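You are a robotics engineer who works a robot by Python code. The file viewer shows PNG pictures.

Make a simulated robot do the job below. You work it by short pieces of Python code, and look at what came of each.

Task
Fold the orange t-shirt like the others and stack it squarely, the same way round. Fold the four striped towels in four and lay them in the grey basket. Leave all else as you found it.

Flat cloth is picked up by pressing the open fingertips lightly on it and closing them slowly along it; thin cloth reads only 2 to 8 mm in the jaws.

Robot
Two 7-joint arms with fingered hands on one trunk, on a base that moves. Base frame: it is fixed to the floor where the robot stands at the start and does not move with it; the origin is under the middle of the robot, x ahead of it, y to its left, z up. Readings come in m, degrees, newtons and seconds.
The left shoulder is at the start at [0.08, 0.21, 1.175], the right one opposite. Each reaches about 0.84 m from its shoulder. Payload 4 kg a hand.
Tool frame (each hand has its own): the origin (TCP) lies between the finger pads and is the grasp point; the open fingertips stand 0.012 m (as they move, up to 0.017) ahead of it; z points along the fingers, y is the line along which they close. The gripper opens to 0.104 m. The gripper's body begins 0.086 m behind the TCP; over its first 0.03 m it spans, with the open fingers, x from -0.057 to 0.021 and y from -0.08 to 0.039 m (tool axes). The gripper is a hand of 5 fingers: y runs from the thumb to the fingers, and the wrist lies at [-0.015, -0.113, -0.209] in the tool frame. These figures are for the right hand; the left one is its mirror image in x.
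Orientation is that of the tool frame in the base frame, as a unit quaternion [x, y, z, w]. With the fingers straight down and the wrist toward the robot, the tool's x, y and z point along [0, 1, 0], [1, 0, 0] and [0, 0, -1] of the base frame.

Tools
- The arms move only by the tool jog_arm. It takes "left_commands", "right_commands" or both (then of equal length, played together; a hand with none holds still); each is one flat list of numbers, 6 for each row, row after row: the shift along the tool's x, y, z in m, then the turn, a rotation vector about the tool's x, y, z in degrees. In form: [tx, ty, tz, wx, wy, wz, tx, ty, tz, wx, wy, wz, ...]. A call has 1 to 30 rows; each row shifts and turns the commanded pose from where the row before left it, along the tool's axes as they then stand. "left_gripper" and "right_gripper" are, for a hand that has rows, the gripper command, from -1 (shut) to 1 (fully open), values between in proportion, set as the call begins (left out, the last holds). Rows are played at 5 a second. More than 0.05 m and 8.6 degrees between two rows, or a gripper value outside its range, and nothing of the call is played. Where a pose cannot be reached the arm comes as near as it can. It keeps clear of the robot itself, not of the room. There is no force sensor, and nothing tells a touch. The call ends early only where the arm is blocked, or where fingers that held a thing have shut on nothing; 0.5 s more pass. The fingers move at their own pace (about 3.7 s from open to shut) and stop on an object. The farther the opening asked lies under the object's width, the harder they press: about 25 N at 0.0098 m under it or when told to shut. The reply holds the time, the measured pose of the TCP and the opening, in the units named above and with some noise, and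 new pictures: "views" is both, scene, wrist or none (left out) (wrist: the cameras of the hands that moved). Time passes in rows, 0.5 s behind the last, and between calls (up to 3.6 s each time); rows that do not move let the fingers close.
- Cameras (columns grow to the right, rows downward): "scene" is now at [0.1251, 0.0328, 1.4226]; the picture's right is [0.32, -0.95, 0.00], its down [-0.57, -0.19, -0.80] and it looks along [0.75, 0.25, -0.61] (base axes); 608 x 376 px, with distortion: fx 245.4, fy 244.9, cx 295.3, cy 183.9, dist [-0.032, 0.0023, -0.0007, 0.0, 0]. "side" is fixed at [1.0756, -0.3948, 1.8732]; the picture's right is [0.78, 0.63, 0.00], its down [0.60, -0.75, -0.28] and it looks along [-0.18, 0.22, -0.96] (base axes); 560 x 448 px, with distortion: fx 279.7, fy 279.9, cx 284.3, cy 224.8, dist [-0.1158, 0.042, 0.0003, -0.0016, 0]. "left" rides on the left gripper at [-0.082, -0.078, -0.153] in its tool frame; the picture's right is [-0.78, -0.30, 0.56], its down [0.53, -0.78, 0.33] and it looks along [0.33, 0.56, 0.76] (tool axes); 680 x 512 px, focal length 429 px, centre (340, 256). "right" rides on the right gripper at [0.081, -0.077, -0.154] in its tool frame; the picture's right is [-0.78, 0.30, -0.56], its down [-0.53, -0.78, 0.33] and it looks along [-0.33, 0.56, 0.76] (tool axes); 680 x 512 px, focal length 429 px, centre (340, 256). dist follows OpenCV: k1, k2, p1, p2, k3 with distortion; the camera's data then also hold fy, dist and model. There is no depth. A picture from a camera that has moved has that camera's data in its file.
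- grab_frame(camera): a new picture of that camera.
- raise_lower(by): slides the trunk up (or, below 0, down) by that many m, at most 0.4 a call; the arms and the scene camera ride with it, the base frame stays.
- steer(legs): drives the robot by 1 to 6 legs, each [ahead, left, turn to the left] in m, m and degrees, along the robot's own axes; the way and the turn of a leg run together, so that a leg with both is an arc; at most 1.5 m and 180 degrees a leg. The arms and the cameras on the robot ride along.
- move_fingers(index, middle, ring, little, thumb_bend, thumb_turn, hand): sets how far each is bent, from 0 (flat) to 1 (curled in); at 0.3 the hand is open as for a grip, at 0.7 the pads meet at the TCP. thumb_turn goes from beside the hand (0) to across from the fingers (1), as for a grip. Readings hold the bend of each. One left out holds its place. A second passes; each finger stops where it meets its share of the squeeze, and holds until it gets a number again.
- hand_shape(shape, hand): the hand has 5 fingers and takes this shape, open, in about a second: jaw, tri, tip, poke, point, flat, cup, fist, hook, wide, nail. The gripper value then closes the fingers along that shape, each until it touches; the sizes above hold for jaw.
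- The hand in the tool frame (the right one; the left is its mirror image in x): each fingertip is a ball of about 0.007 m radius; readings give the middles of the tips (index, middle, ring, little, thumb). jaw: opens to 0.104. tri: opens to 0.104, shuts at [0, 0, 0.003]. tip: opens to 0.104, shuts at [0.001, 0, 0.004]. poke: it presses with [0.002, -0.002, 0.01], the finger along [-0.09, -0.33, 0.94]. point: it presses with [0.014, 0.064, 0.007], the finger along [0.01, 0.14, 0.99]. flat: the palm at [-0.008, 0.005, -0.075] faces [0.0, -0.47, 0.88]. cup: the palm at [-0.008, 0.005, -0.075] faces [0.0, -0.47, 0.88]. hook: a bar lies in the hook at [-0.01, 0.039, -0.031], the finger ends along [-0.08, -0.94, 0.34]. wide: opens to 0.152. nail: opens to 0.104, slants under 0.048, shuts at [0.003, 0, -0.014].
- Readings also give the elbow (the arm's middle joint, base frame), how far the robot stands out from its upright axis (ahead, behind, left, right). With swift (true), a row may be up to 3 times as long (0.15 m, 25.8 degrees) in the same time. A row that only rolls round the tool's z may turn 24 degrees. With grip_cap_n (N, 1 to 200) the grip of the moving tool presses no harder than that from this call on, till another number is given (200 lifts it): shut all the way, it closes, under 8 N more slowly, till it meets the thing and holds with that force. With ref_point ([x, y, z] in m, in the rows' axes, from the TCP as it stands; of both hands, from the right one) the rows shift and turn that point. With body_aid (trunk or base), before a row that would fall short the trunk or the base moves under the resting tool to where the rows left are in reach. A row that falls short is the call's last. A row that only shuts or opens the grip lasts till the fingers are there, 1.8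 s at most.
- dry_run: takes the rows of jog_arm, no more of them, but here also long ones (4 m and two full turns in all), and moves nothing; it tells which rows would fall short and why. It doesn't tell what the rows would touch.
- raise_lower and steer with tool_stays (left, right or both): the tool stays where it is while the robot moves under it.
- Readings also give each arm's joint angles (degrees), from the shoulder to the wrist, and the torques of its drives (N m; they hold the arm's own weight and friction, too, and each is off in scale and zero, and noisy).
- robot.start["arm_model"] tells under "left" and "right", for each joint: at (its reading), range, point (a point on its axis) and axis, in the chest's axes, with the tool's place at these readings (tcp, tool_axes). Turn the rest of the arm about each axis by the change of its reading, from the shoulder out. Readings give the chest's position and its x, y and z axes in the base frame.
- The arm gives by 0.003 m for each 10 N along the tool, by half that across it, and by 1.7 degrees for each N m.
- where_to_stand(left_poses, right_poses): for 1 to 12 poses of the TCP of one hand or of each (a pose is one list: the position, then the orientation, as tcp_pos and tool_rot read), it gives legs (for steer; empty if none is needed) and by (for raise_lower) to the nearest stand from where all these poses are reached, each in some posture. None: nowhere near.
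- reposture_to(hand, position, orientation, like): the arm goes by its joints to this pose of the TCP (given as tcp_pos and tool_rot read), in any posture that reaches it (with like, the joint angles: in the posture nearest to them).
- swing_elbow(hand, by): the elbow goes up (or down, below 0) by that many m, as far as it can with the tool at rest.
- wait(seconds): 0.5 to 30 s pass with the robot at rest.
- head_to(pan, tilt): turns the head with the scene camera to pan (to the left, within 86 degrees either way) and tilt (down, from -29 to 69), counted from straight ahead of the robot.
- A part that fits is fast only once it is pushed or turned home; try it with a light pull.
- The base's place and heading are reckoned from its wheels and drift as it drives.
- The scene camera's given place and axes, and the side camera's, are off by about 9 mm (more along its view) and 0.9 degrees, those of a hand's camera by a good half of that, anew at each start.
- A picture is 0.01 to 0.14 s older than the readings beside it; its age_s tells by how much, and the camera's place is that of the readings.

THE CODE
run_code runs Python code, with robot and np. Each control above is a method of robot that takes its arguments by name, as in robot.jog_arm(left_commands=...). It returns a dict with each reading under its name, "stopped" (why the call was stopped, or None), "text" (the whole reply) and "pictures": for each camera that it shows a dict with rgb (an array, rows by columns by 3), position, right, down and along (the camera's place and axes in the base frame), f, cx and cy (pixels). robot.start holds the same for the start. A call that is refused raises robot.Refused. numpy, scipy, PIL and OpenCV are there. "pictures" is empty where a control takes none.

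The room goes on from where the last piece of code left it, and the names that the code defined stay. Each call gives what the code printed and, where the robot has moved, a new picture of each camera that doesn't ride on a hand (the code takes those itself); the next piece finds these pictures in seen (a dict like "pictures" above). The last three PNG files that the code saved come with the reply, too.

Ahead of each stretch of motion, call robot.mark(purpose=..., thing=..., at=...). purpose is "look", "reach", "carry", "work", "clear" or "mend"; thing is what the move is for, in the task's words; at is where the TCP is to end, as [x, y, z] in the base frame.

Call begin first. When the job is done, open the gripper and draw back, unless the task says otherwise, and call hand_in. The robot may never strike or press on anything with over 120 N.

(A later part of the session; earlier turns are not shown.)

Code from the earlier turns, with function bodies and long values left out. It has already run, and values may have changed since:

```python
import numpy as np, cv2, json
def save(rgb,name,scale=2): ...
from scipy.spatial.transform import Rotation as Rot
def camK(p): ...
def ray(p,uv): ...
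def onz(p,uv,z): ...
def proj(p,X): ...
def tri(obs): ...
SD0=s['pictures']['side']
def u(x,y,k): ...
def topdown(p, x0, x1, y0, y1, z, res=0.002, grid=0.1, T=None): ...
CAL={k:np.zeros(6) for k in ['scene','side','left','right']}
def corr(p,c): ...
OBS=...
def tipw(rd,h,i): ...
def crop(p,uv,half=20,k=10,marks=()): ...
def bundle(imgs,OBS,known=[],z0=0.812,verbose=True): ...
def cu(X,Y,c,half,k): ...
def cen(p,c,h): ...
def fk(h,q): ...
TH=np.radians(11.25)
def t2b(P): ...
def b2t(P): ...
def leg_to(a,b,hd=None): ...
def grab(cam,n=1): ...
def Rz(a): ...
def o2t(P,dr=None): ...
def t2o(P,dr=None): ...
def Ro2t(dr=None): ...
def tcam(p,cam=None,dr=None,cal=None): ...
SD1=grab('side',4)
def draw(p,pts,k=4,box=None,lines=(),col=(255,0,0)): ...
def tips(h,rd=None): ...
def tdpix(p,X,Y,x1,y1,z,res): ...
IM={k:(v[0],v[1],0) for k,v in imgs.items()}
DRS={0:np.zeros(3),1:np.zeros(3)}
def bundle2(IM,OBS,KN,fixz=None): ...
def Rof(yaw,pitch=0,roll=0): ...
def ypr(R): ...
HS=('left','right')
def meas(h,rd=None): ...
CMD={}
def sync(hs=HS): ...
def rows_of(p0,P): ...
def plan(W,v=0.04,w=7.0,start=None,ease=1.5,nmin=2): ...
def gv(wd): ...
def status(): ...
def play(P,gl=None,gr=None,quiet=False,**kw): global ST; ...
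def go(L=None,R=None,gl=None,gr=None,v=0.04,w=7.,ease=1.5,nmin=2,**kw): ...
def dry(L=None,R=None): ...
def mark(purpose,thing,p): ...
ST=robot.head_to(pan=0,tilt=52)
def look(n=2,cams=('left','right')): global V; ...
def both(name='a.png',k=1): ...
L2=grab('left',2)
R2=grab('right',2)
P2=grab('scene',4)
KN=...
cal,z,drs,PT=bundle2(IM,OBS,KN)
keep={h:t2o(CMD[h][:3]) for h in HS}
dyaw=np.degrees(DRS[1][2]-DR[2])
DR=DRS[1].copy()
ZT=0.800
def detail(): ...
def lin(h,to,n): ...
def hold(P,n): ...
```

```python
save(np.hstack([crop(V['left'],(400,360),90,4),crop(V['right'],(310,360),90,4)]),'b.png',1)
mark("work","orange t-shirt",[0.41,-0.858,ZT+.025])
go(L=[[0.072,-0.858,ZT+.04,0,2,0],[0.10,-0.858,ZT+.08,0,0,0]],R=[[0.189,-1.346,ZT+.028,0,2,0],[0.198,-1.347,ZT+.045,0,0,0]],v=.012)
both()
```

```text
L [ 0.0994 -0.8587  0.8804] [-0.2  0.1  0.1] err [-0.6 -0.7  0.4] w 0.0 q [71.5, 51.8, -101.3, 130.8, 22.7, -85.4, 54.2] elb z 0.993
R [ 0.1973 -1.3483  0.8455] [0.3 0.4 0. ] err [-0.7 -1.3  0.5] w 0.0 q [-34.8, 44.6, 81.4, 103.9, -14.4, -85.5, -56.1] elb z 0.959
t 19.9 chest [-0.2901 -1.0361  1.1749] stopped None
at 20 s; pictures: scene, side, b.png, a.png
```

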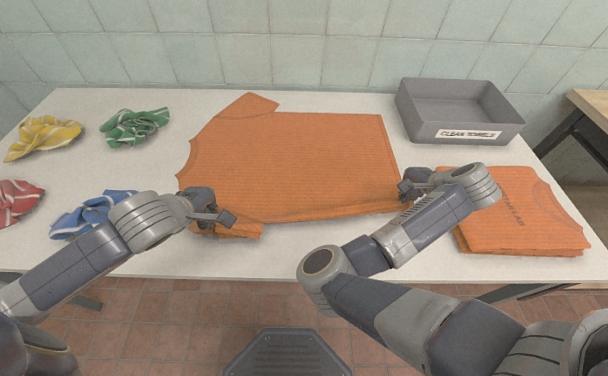

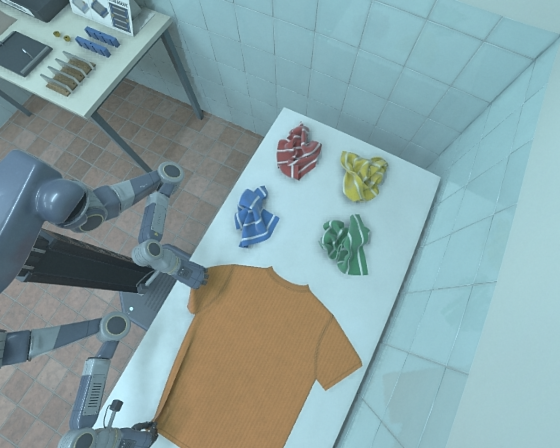

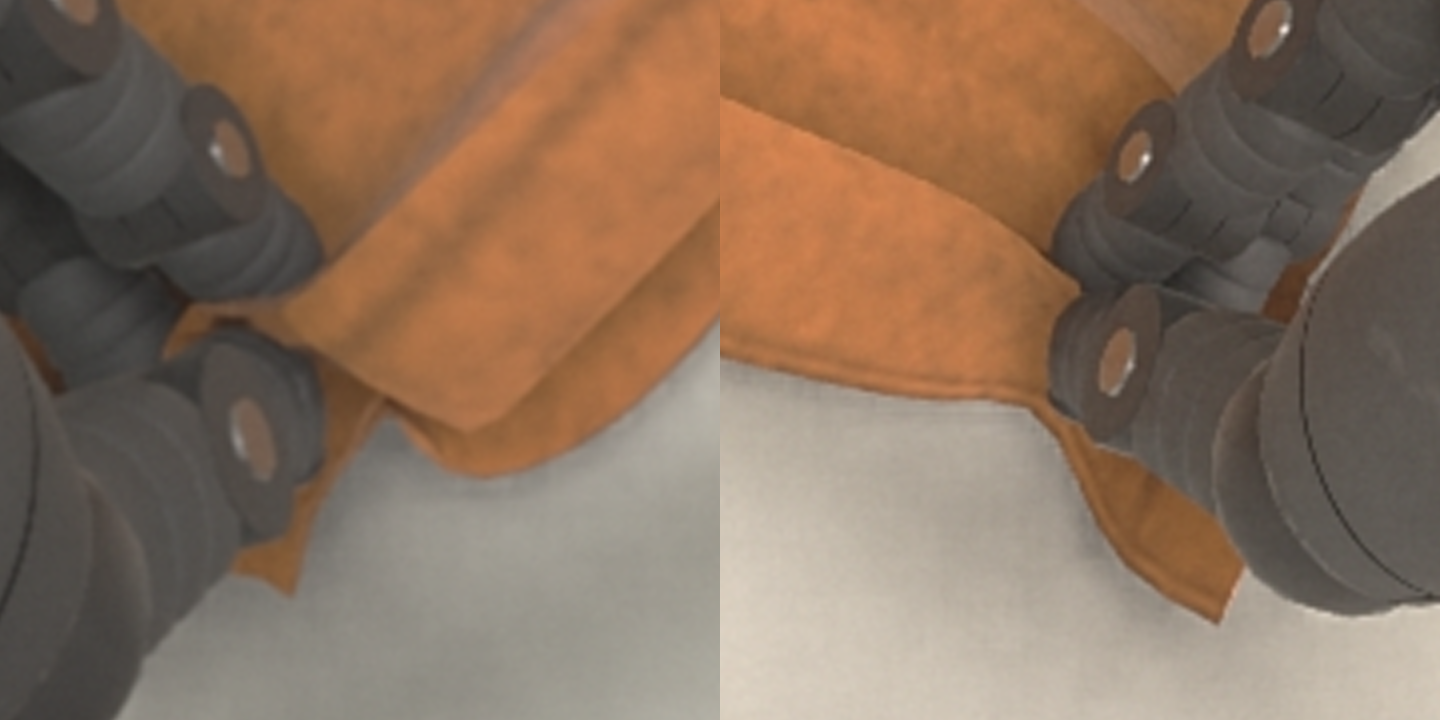

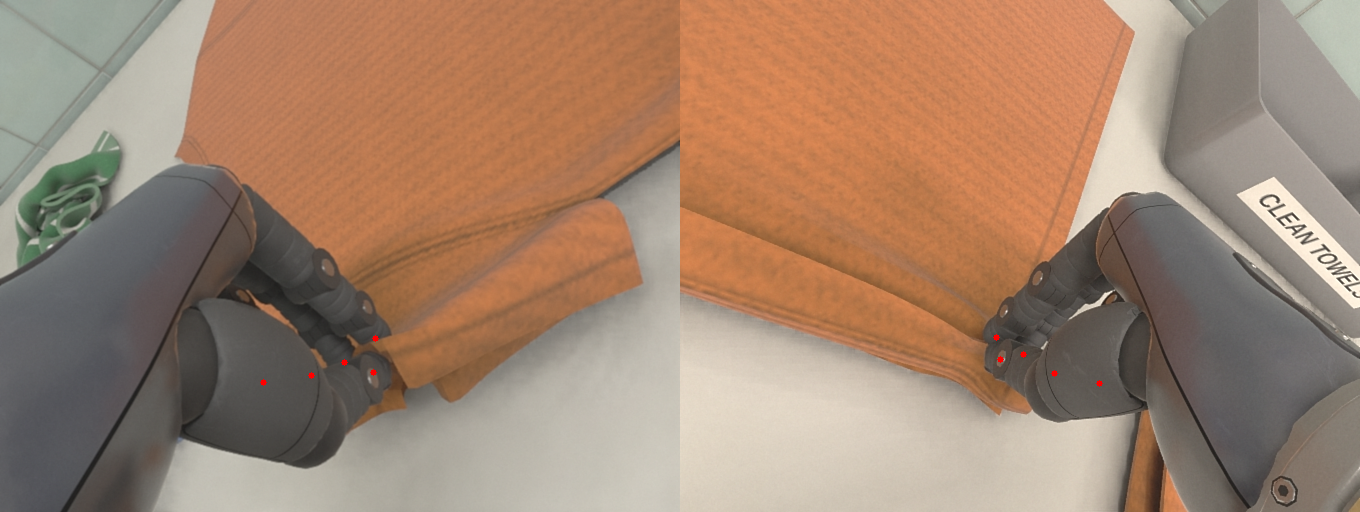

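```python
go(L=[[0.17,-0.858,ZT+.145,0,-5,0],[0.25,-0.858,ZT+.165,0,-12,0],[0.34,-0.858,ZT+.115,0,-20,0],[0.385,-0.858,ZT+.05,0,-22,0]],
   R=[[0.215,-1.348,ZT+.06,0,-8,0],[0.243,-1.348,ZT+.065,0,-18,0],[0.272,-1.348,ZT+.052,0,-28,0],[0.287,-1.348,ZT+.032,0,-35,0]],v=.022)
both()
def side_td(name='b.png',box=(-0.05,0.8,-1.5,-0.55),res=0.001,z=None,n=4):
    global SD
    SD=tcam(grab('side',n)); save(topdown(SD,*box,z or ZT+.004,res=res),name,1)
def scene_td(name='c.png',box=(-0.05,0.8,-1.5,-0.55),res=0.001,z=None,n=4):
    global SC
    SC=tcam(grab('scene',n)); save(topdown(SC,*box,z or ZT+.004,res=res),name,1)
side_td(); scene_td()
```

```text
L [ 0.3846 -0.8583  0.8509] [  0.1 -21.8   0.1] err [-0.4 -0.3  0.9] w 0.0 q [11.5, 74.9, -64.1, 28.7, 56.3, -73.6, 15.0] elb z 1.088
R [ 0.287  -1.3495  0.8324] [  0.1 -35.1   0.2] err [-0.  -1.5  0.4] w 0.0 q [-5.3, 67.2, 58.0, 41.6, -50.3, -90.2, -29.1] elb z 1.049
t 24.6 chest [-0.288  -1.0366  1.1747] stopped None
at 26 s; pictures: scene, side, a.png, b.png, c.png
```

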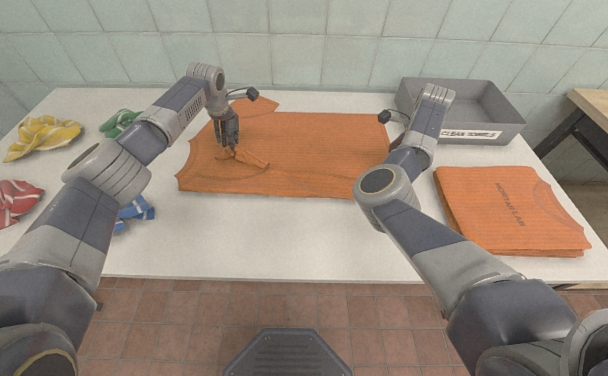

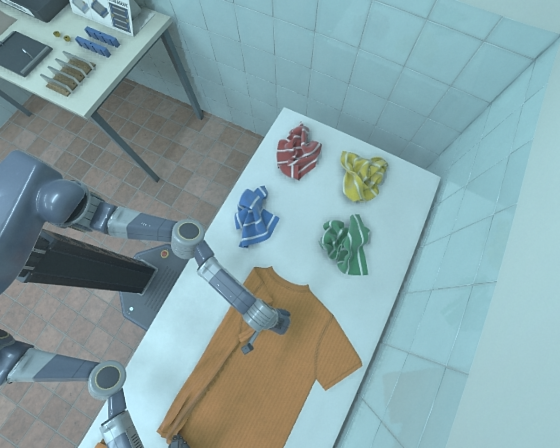

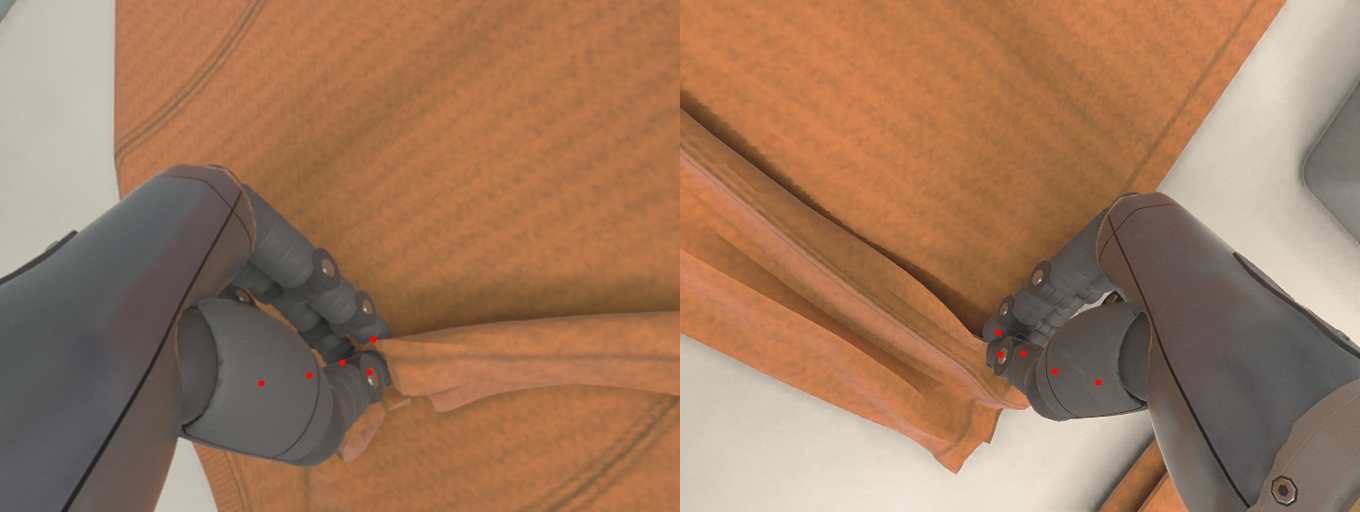

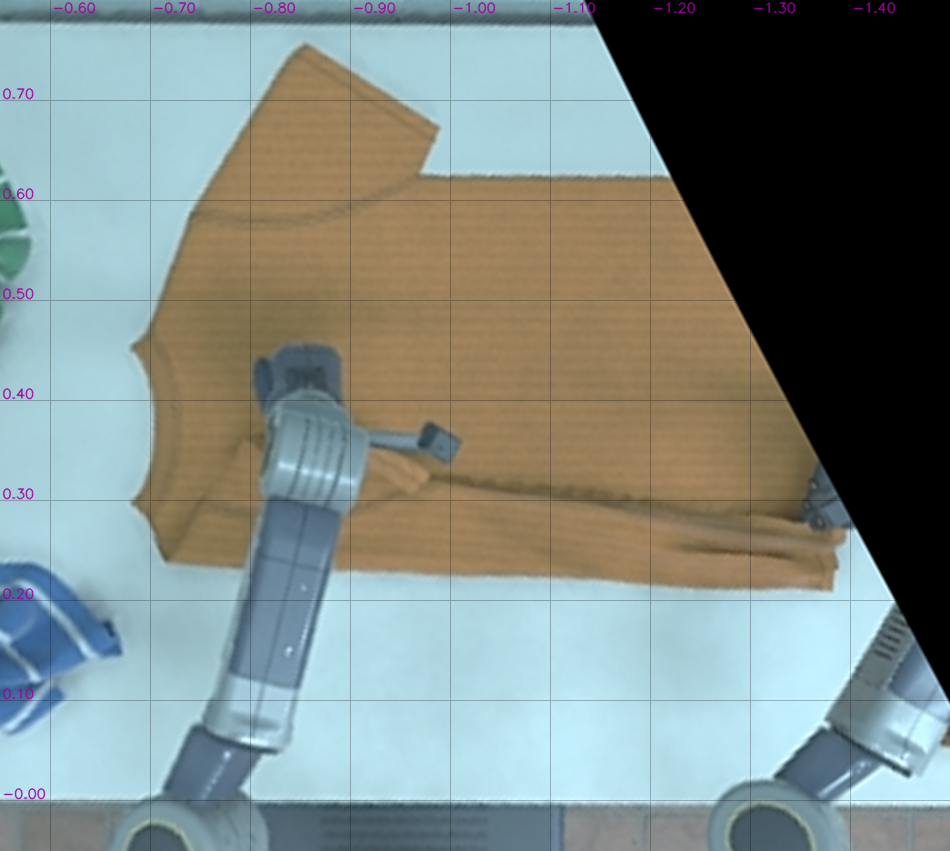

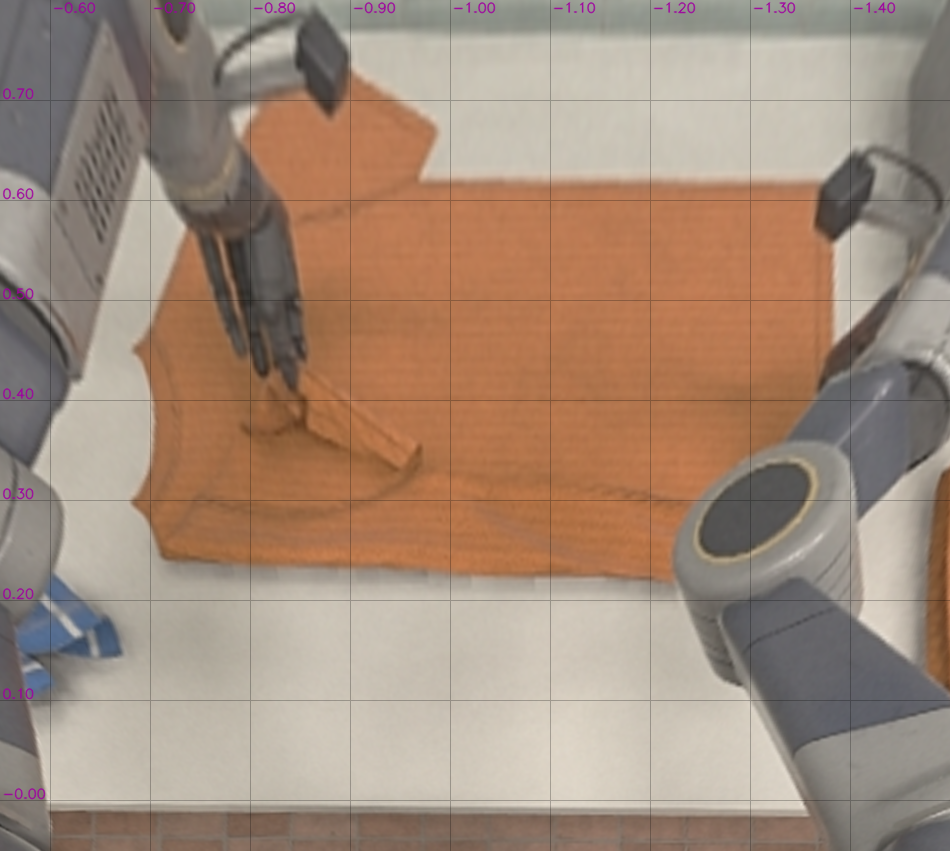

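```python
go(L=[[0.403,-0.858,ZT+.026,0,-20,0]],R=[[0.34,-1.346,ZT+.026,0,-30,0]],v=.012)
both(); side_td(); scene_td()
```

```text
L [ 0.403  -0.8589  0.8268] [  0.1 -20.1   0.1] err [ 0.  -0.9  0.8] w 0.0 q [6.4, 75.0, -62.7, 17.6, 56.7, -66.8, 10.2] elb z 1.088
R [ 0.3393 -1.3475  0.8259] [  0.1 -29.8   0.1] err [-0.7 -1.5 -0.1] w 0.0 q [0.8, 71.7, 56.2, 25.7, -49.3, -80.1, -22.5] elb z 1.07
t 27.8 chest [-0.2879 -1.0368  1.1747] stopped None
at 28 s; pictures: scene, side, a.png, b.png, c.png
```

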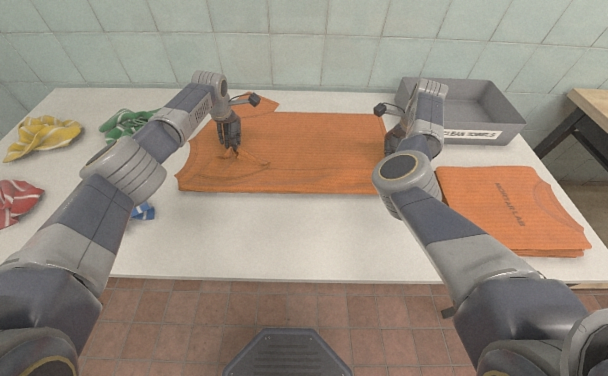

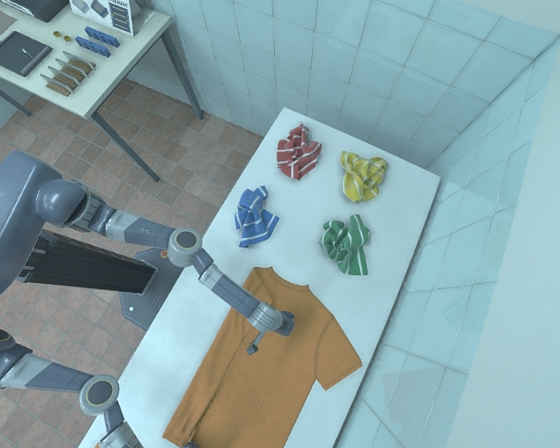

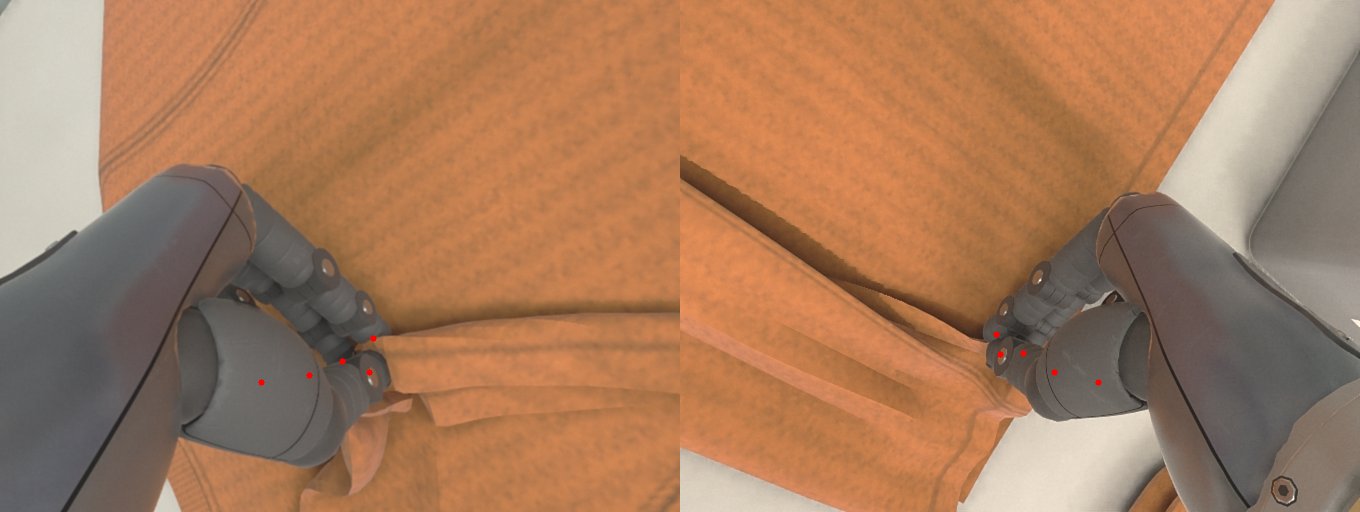

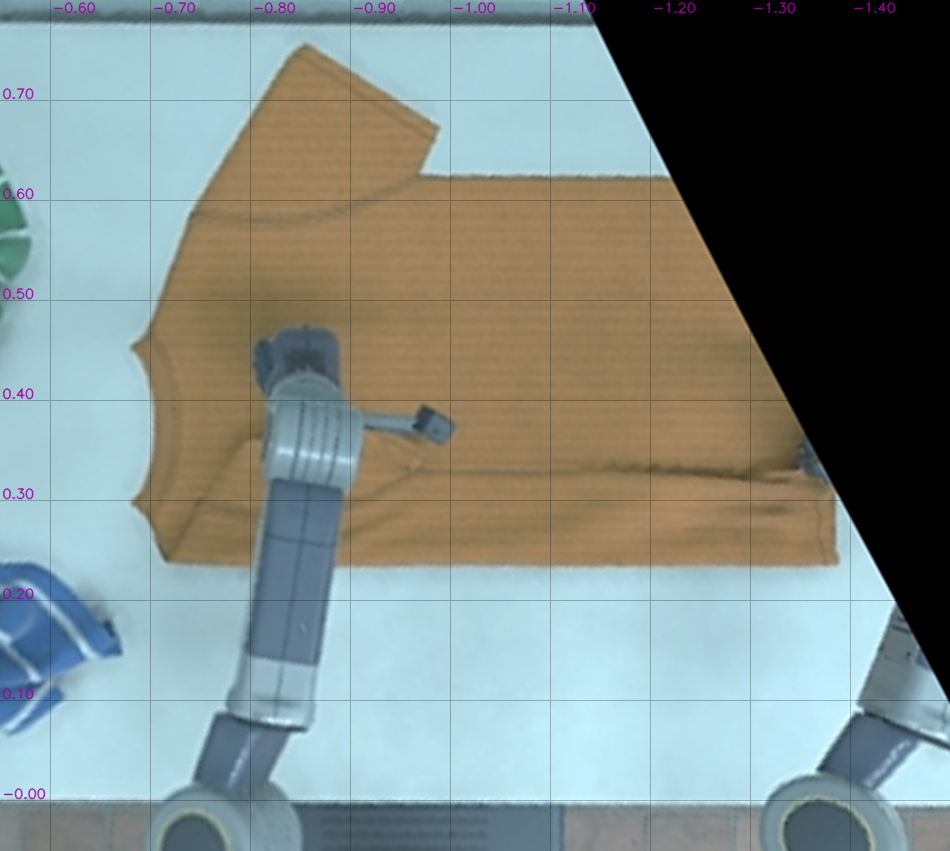

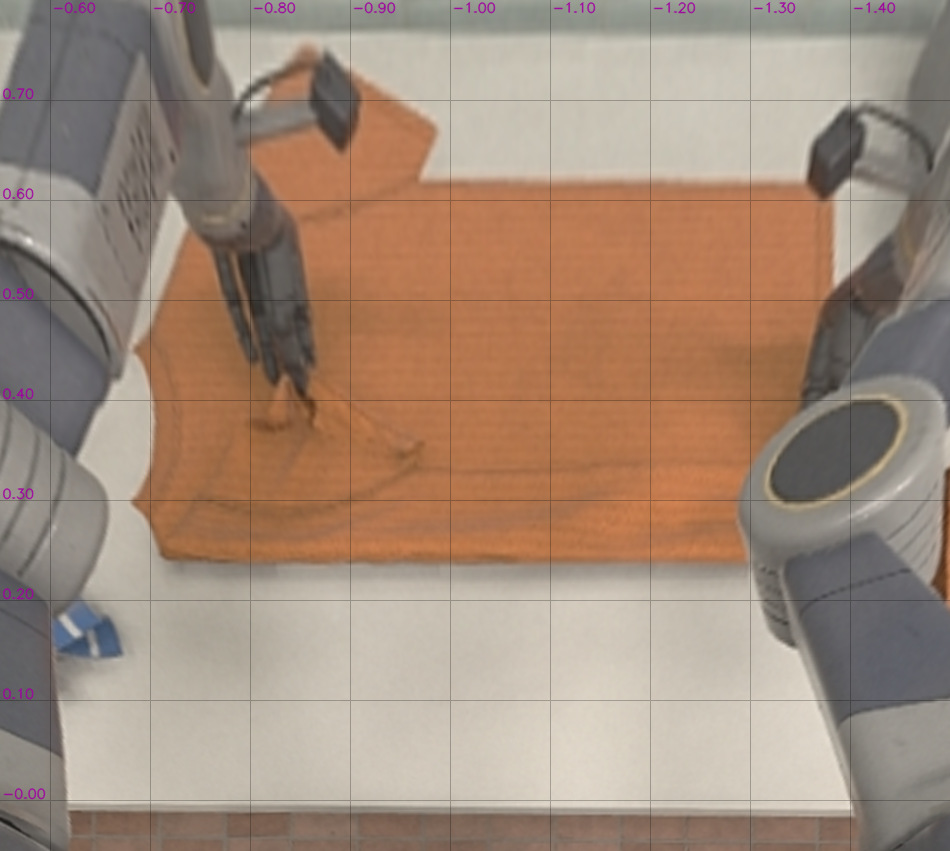

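```python
mark("clear","orange t-shirt",[0.46,-0.858,ZT+.09])
PL=np.vstack([lin('left',[0.405,-0.858,ZT+.027,0,-8,0],4)]); PR=lin('right',[0.342,-1.346,ZT+.028,0,-16,0],4)
P=plan({'left':[[0.44,-0.862,ZT+.026,0,2,0],[0.475,-0.865,ZT+.032,0,6,0],[0.47,-0.86,ZT+.10,0,6,0]],'right':[[0.365,-1.346,ZT+.03,0,-5,0],[0.39,-1.346,ZT+.04,0,0,0],[0.41,-1.346,ZT+.10,0,0,0]]},v=[.012,.012,.025],start={'left':PL[-1],'right':PR[-1]})
play({'left':np.vstack([PL,P['left']]),'right':np.vstack([PR,P['right']])},gl=.04,gr=.04)
both(); side_td(); scene_td()
```

```text
L [ 0.4693 -0.8612  0.9016] [-0.1  5.8  0.2] err [-0.7 -1.2  1.6] w 0.04 q [17.4, 74.2, -69.3, 41.0, 46.2, -51.3, 26.7] elb z 1.087
R [ 0.4091 -1.3472  0.9009] [-0.1  0.2 -0. ] err [-0.9 -1.2  0.9] w 0.041 q [-10.5, 69.8, 62.6, 52.3, -35.1, -67.1, -37.9] elb z 1.062
t 31.4 chest [-0.2878 -1.0367  1.1747] stopped None
at 31 s; pictures: scene, side, a.png, b.png, c.png
```

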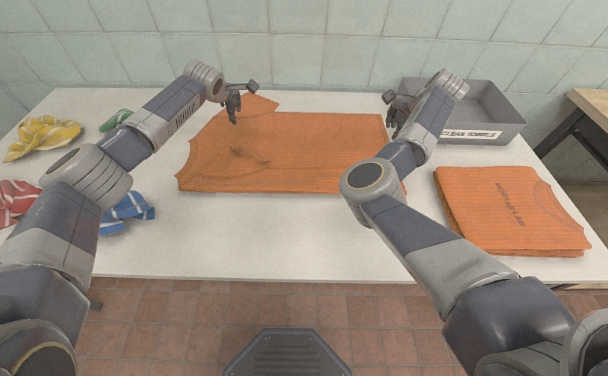

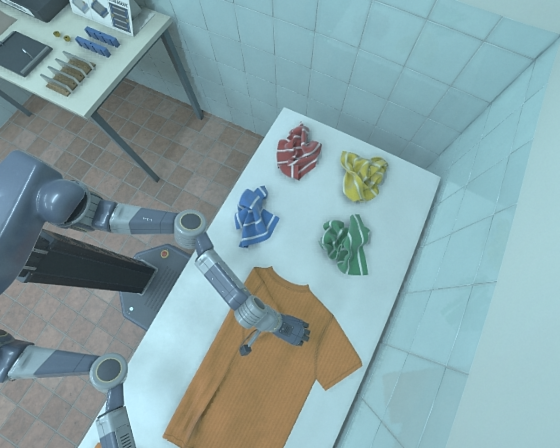

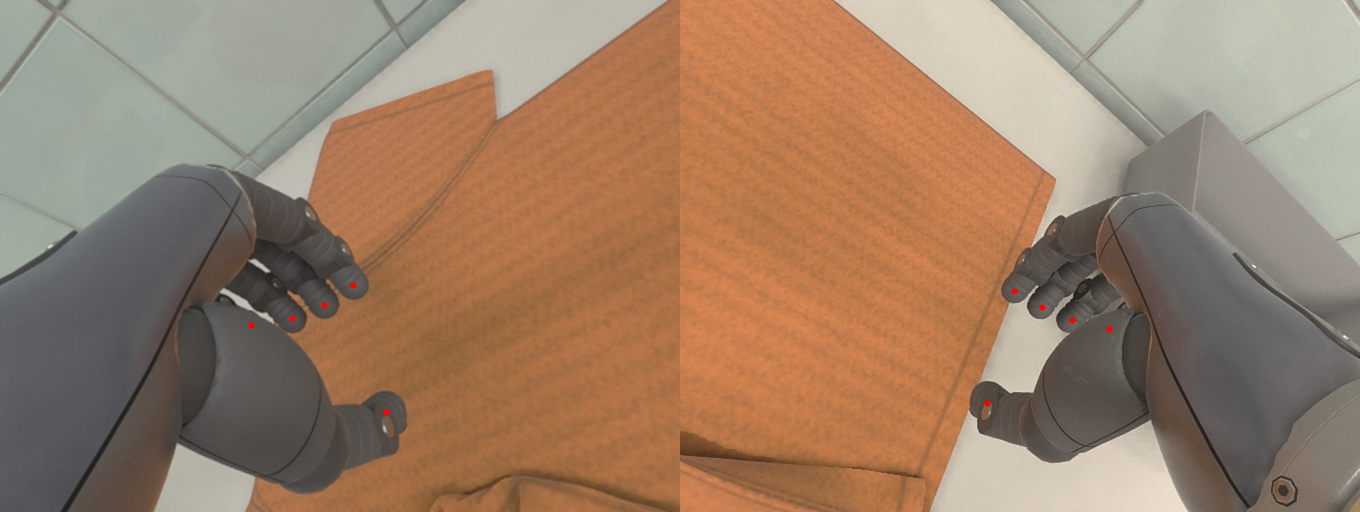

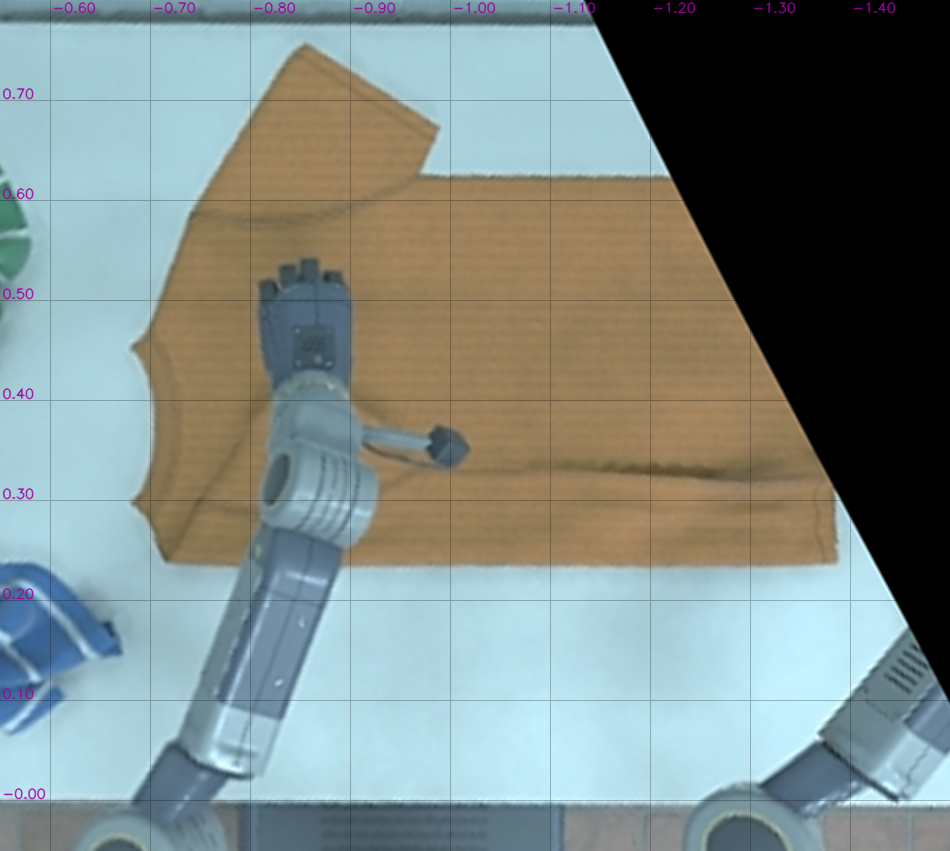

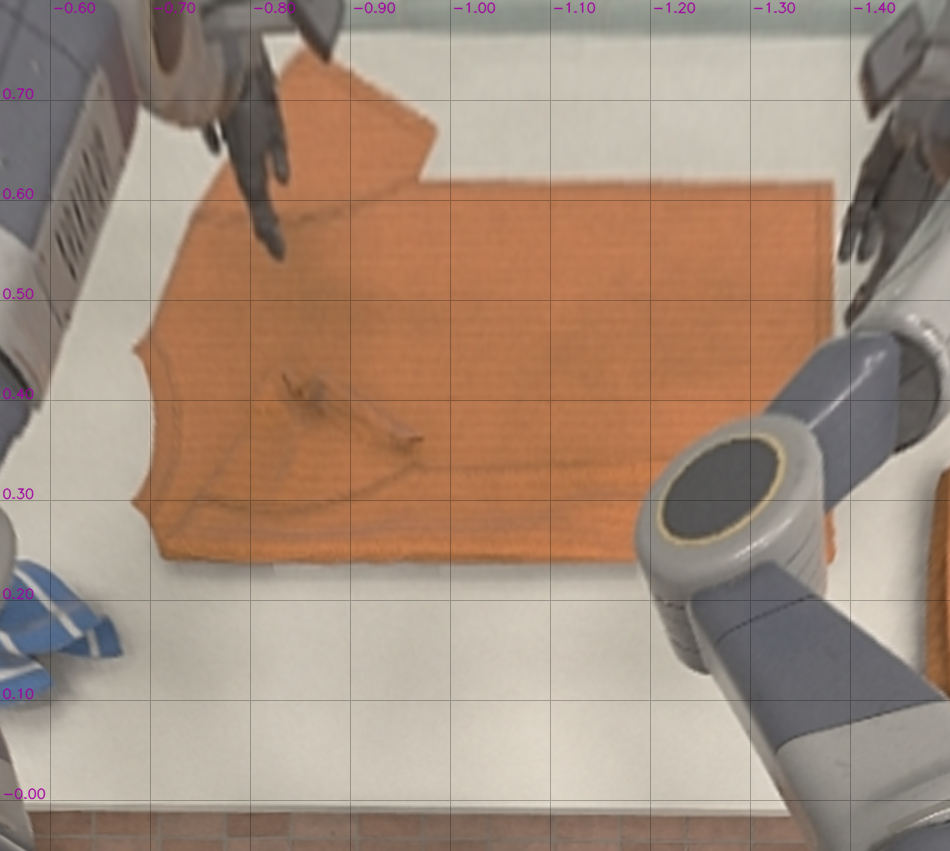

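```python
def rcam(p,pose):
    x,y,h=pose; R=Rz(-h); q=dict(p); q['position']=R@(np.array(p['position'])-[x,y,0])
    for k in ['right','down','along']: q[k]=R@p[k]
    return q
def basepose(rd=None):
    rd=rd or ST; x,y,h=rd['robot x, y, heading']; p=o2t([x,y,0]); return np.array([p[0],p[1],np.radians(h)-TH+DR[2]])
print(basepose())
c0=rcam(corr(SD0,CAL['side']),(0,-0.0025,0)); c1=rcam(tcam(SD1),basepose())
print(tri([(c0,cu(897,768,(10,10),10,5)),(c1,cu(708,765,(10,150),10,5))]))
print(tri([(c0,cu(618,270,(10,10),10,5)),(c1,cu(180,640,(10,150),10,5))]))
print(tri([(c0,cu(672,228,(10,10),10,5)),(c1,cu(238,558,(10,150),10,5))]))
# wall: a tile crossing seen from two places
print(robot.where_to_stand(left_poses=[list(t2o(np.array([0.717,-0.858,0.81])))+list(Rot.from_matrix(Ro2t().T@Rof(0,2)).as_quat())])['text'])
save(crop(tcam(grab('scene',6)),(245,160),45,12),'a.png',1)
```

```text
[-0.2913 -1.036  -0.0071]
(array([-0.0515, -0.0722,  0.2863]), [0.0006, 0.0006])
(array([-0.0644, -0.0291,  1.0268]), [0.0003, 0.0003])
(array([-0.0666,  0.0312,  1.0244]), [0.0008, 0.0008])
legs: [[0.3, 0.0, 0.0], [0.0, 0.0, -15.0]]
by: 0.0
at 31 s; pictures: scene, side, a.png
```

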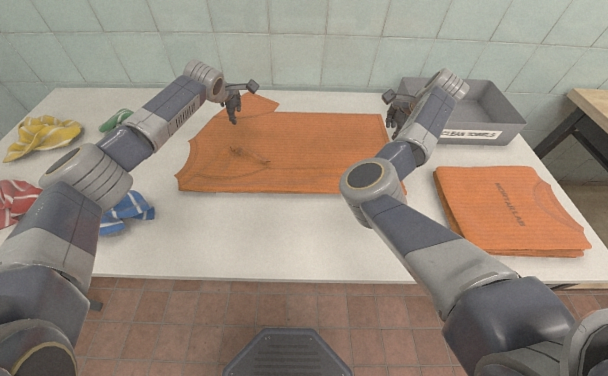

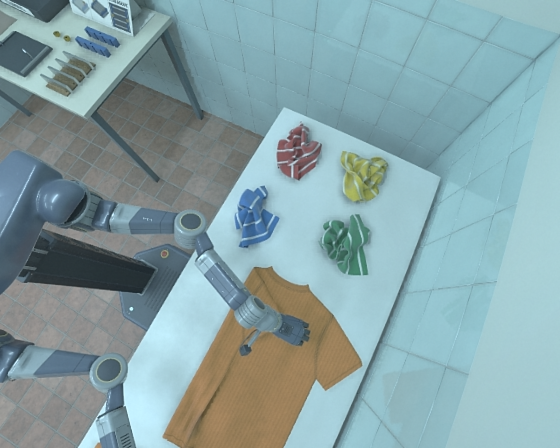

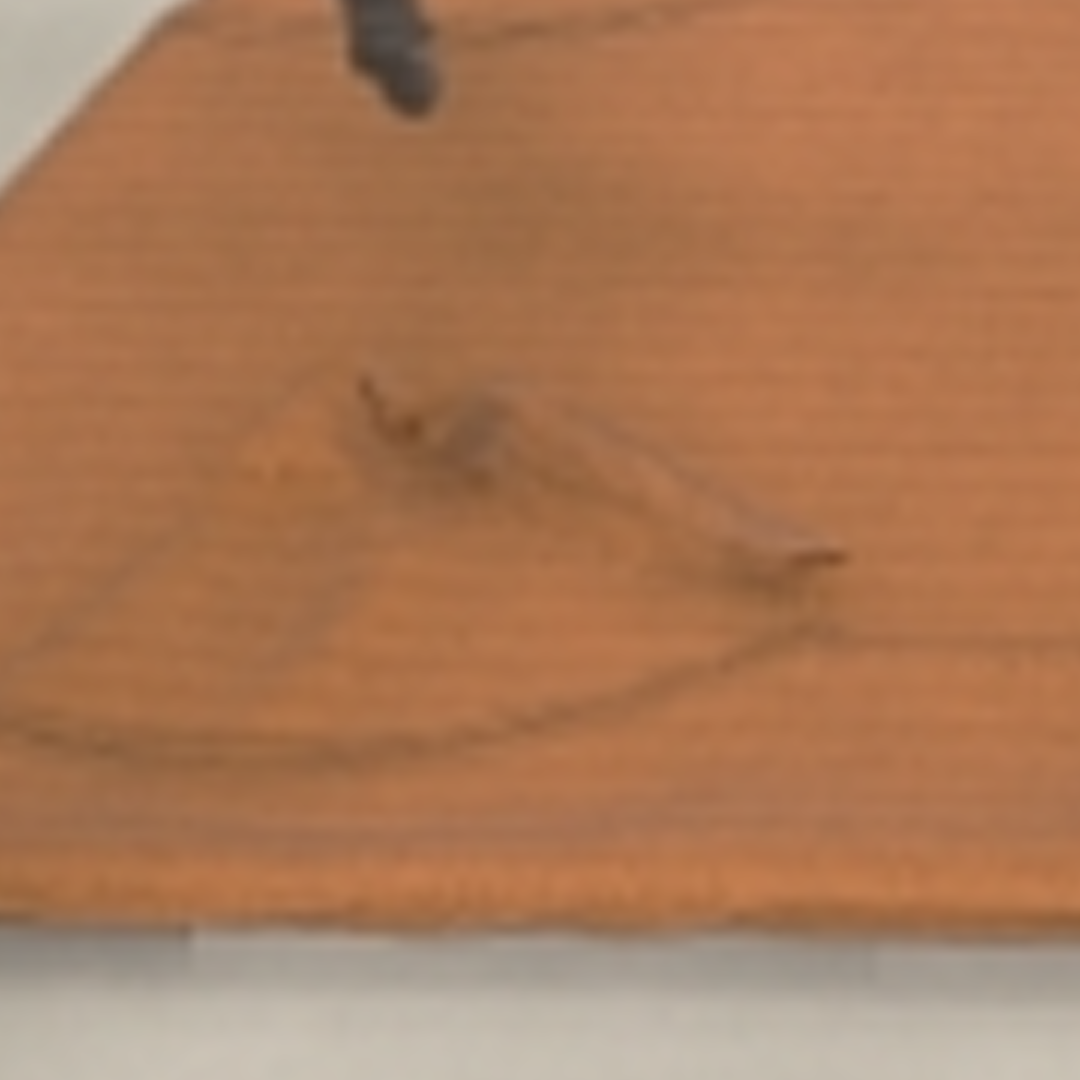

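```python
def at_tip(h,i,p,yaw,pitch=0,roll=0,tip=None):
    t=np.array(tip if tip is not None else ST[h+'_fingertips'][i]); return list(np.array(p)-Rof(yaw,pitch,roll)@t)+[yaw,pitch,roll]
mark("work","orange t-shirt",[0.44,-0.91,ZT+.03])
zz=ZT+.0135
go(L=[at_tip('left',1,[0.36,-0.853,ZT+.05],-22,-6),at_tip('left',1,[0.352,-0.853,zz+.001],-25,-8),at_tip('left',1,[0.39,-0.875,zz],-25,-8),at_tip('left',1,[0.445,-0.905,zz],-22,-5),at_tip('left',1,[0.49,-0.90,ZT+.04],-12,0),[0.455,-0.862,ZT+.09,0,2,0]],v=[.03,.015,.014,.014,.02,.025])
both(); save(crop(tcam(grab('scene',6)),(245,160),45,12),'b.png',1); side_td('c.png')
```

```text
L [ 0.4544 -0.863   0.891 ] [-0.1  2.1  0.2] err [-0.6 -1.   1. ] w 0.0398 q [17.9, 75.3, -73.1, 41.5, 50.9, -53.8, 27.0] elb z 1.092
R [ 0.4091 -1.3472  0.9009] [-0.1  0.2 -0. ] err [-0.9 -1.2  0.9] w 0.041 q [-10.5, 69.8, 62.5, 52.4, -35.1, -67.1, -37.9] elb z 1.062
t 36.3 chest [-0.2879 -1.0366  1.1742] stopped None
at 36 s; pictures: scene, side, a.png, b.png, c.png
```

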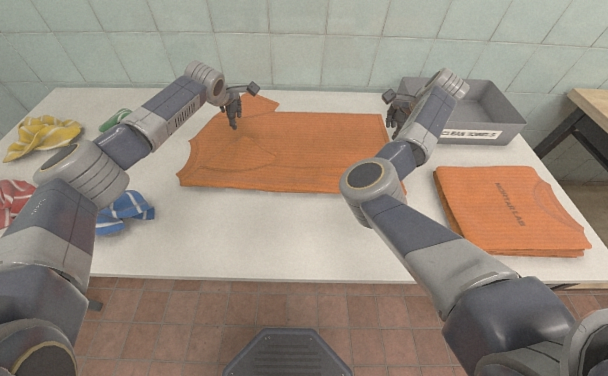

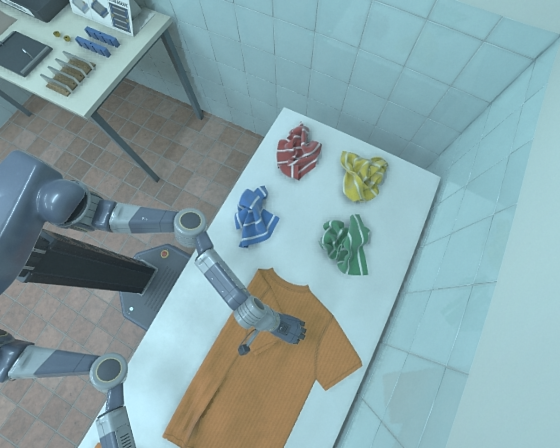

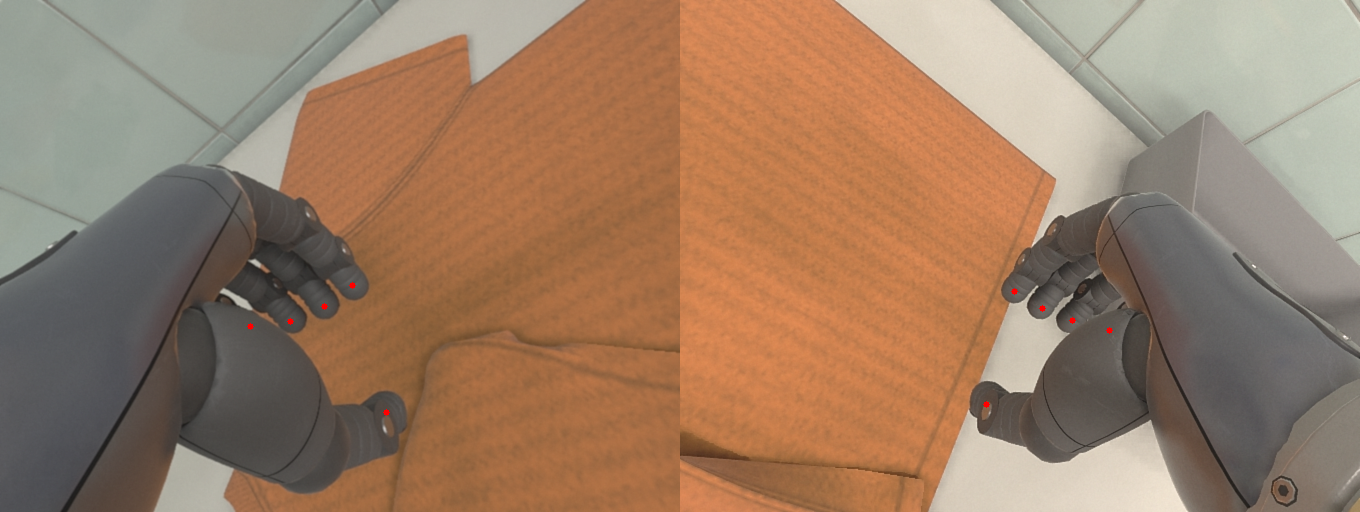

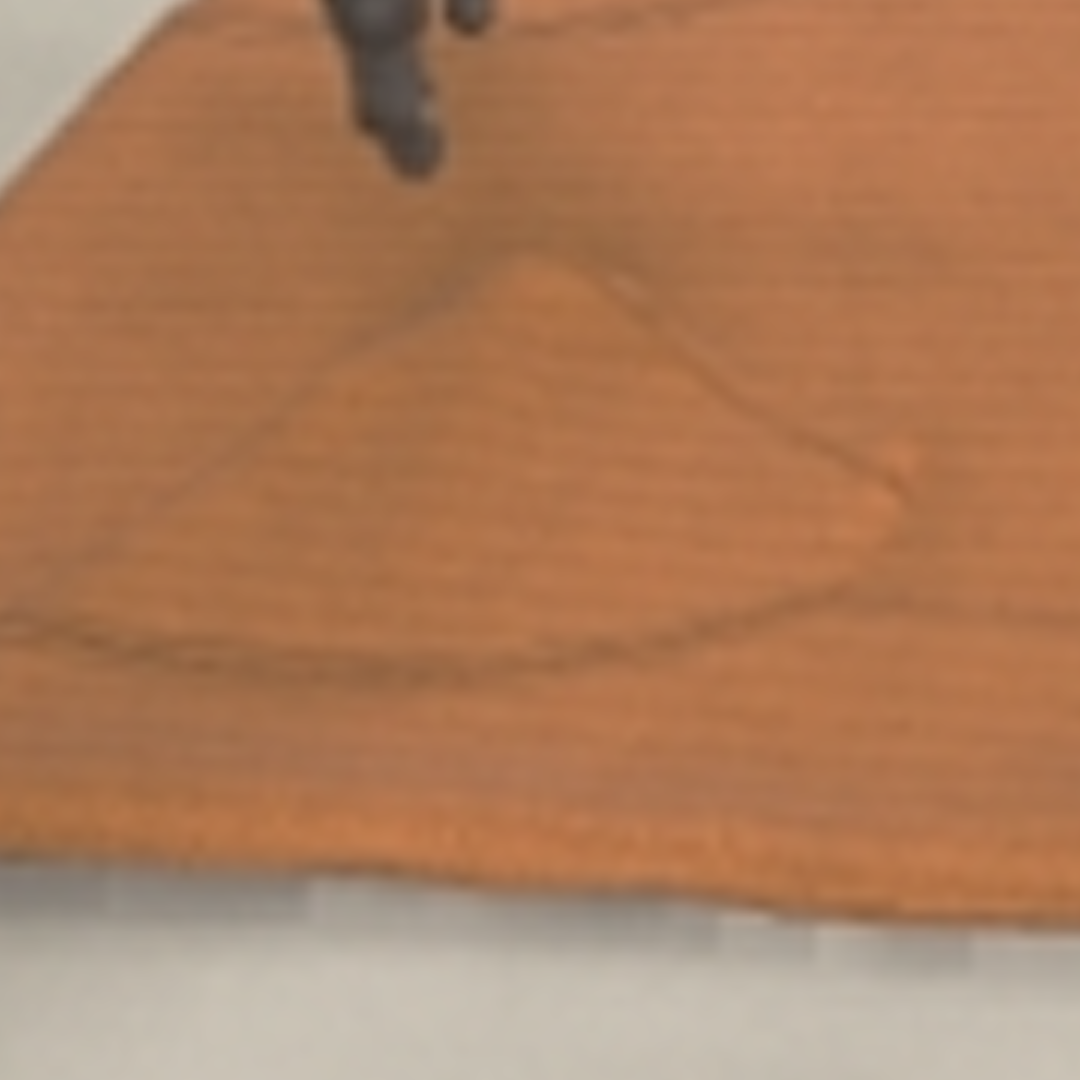

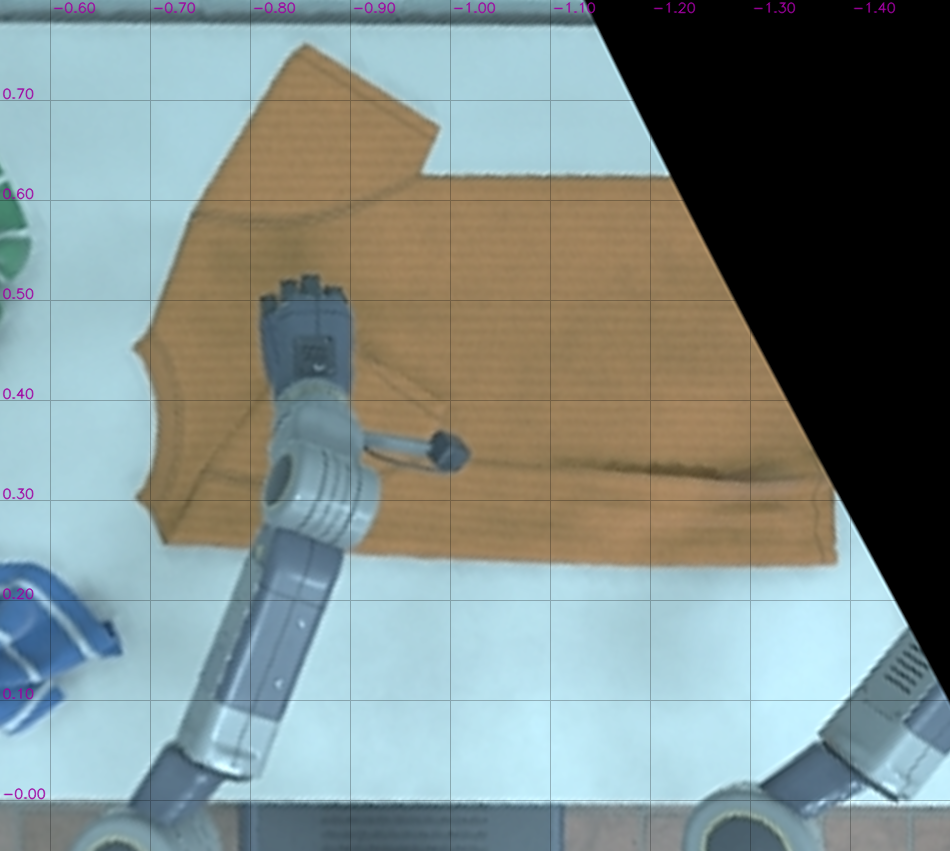

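```python
def drive(a,b,hd=0.,**kw):
    global ST
    x,y,h=basepose(); th=np.radians(hd)-h
    d=np.array([a-x,b-y]); ang=-(h+th/2)
    v=np.array([[np.cos(ang),-np.sin(ang)],[np.sin(ang),np.cos(ang)]])@d
    if abs(th)>1e-6: v=v*(th/2)/np.sin(th/2)
    ST=robot.steer(legs=[[float(v[0]),float(v[1]),float(np.degrees(th))]],**kw)
    sync(); print('base',basepose(),ST['stopped']); status()
mark("reach","orange t-shirt",[0.715,-0.86,ZT+.09])
drive(-0.033,-1.036,0)
look()
side_td('b.png'); 
save(np.hstack([draw(V[h],tips(h),1) for h in HS]),'a.png',1)
save(np.hstack([topdown(V['left'],0.45,0.85,-1.15,-0.7,ZT+.003,res=0.0007,grid=.05),topdown(V['right'],0.45,0.85,-1.5,-1.05,ZT+.003,res=0.0007,grid=.05)]),'c.png',1)
```

```text
base [-0.0317 -1.0373  0.0016] None
L [ 0.7066 -0.8567  0.8911] [0.3 2.  0.1] err [0. 0. 0.] w 0.0398 q [18.0, 75.3, -73.1, 41.6, 50.9, -53.8, 26.9] elb z 1.092
R [ 0.6649 -1.3416  0.901 ] [ 0.4  0.2 -0. ] err [0. 0. 0.] w 0.041 q [-10.6, 69.7, 62.6, 52.6, -35.1, -67.2, -38.0] elb z 1.062
t 39.1 chest [-0.0341 -1.0364  1.1742] stopped None
at 39 s; pictures: scene, side, b.png, a.png, c.png
```

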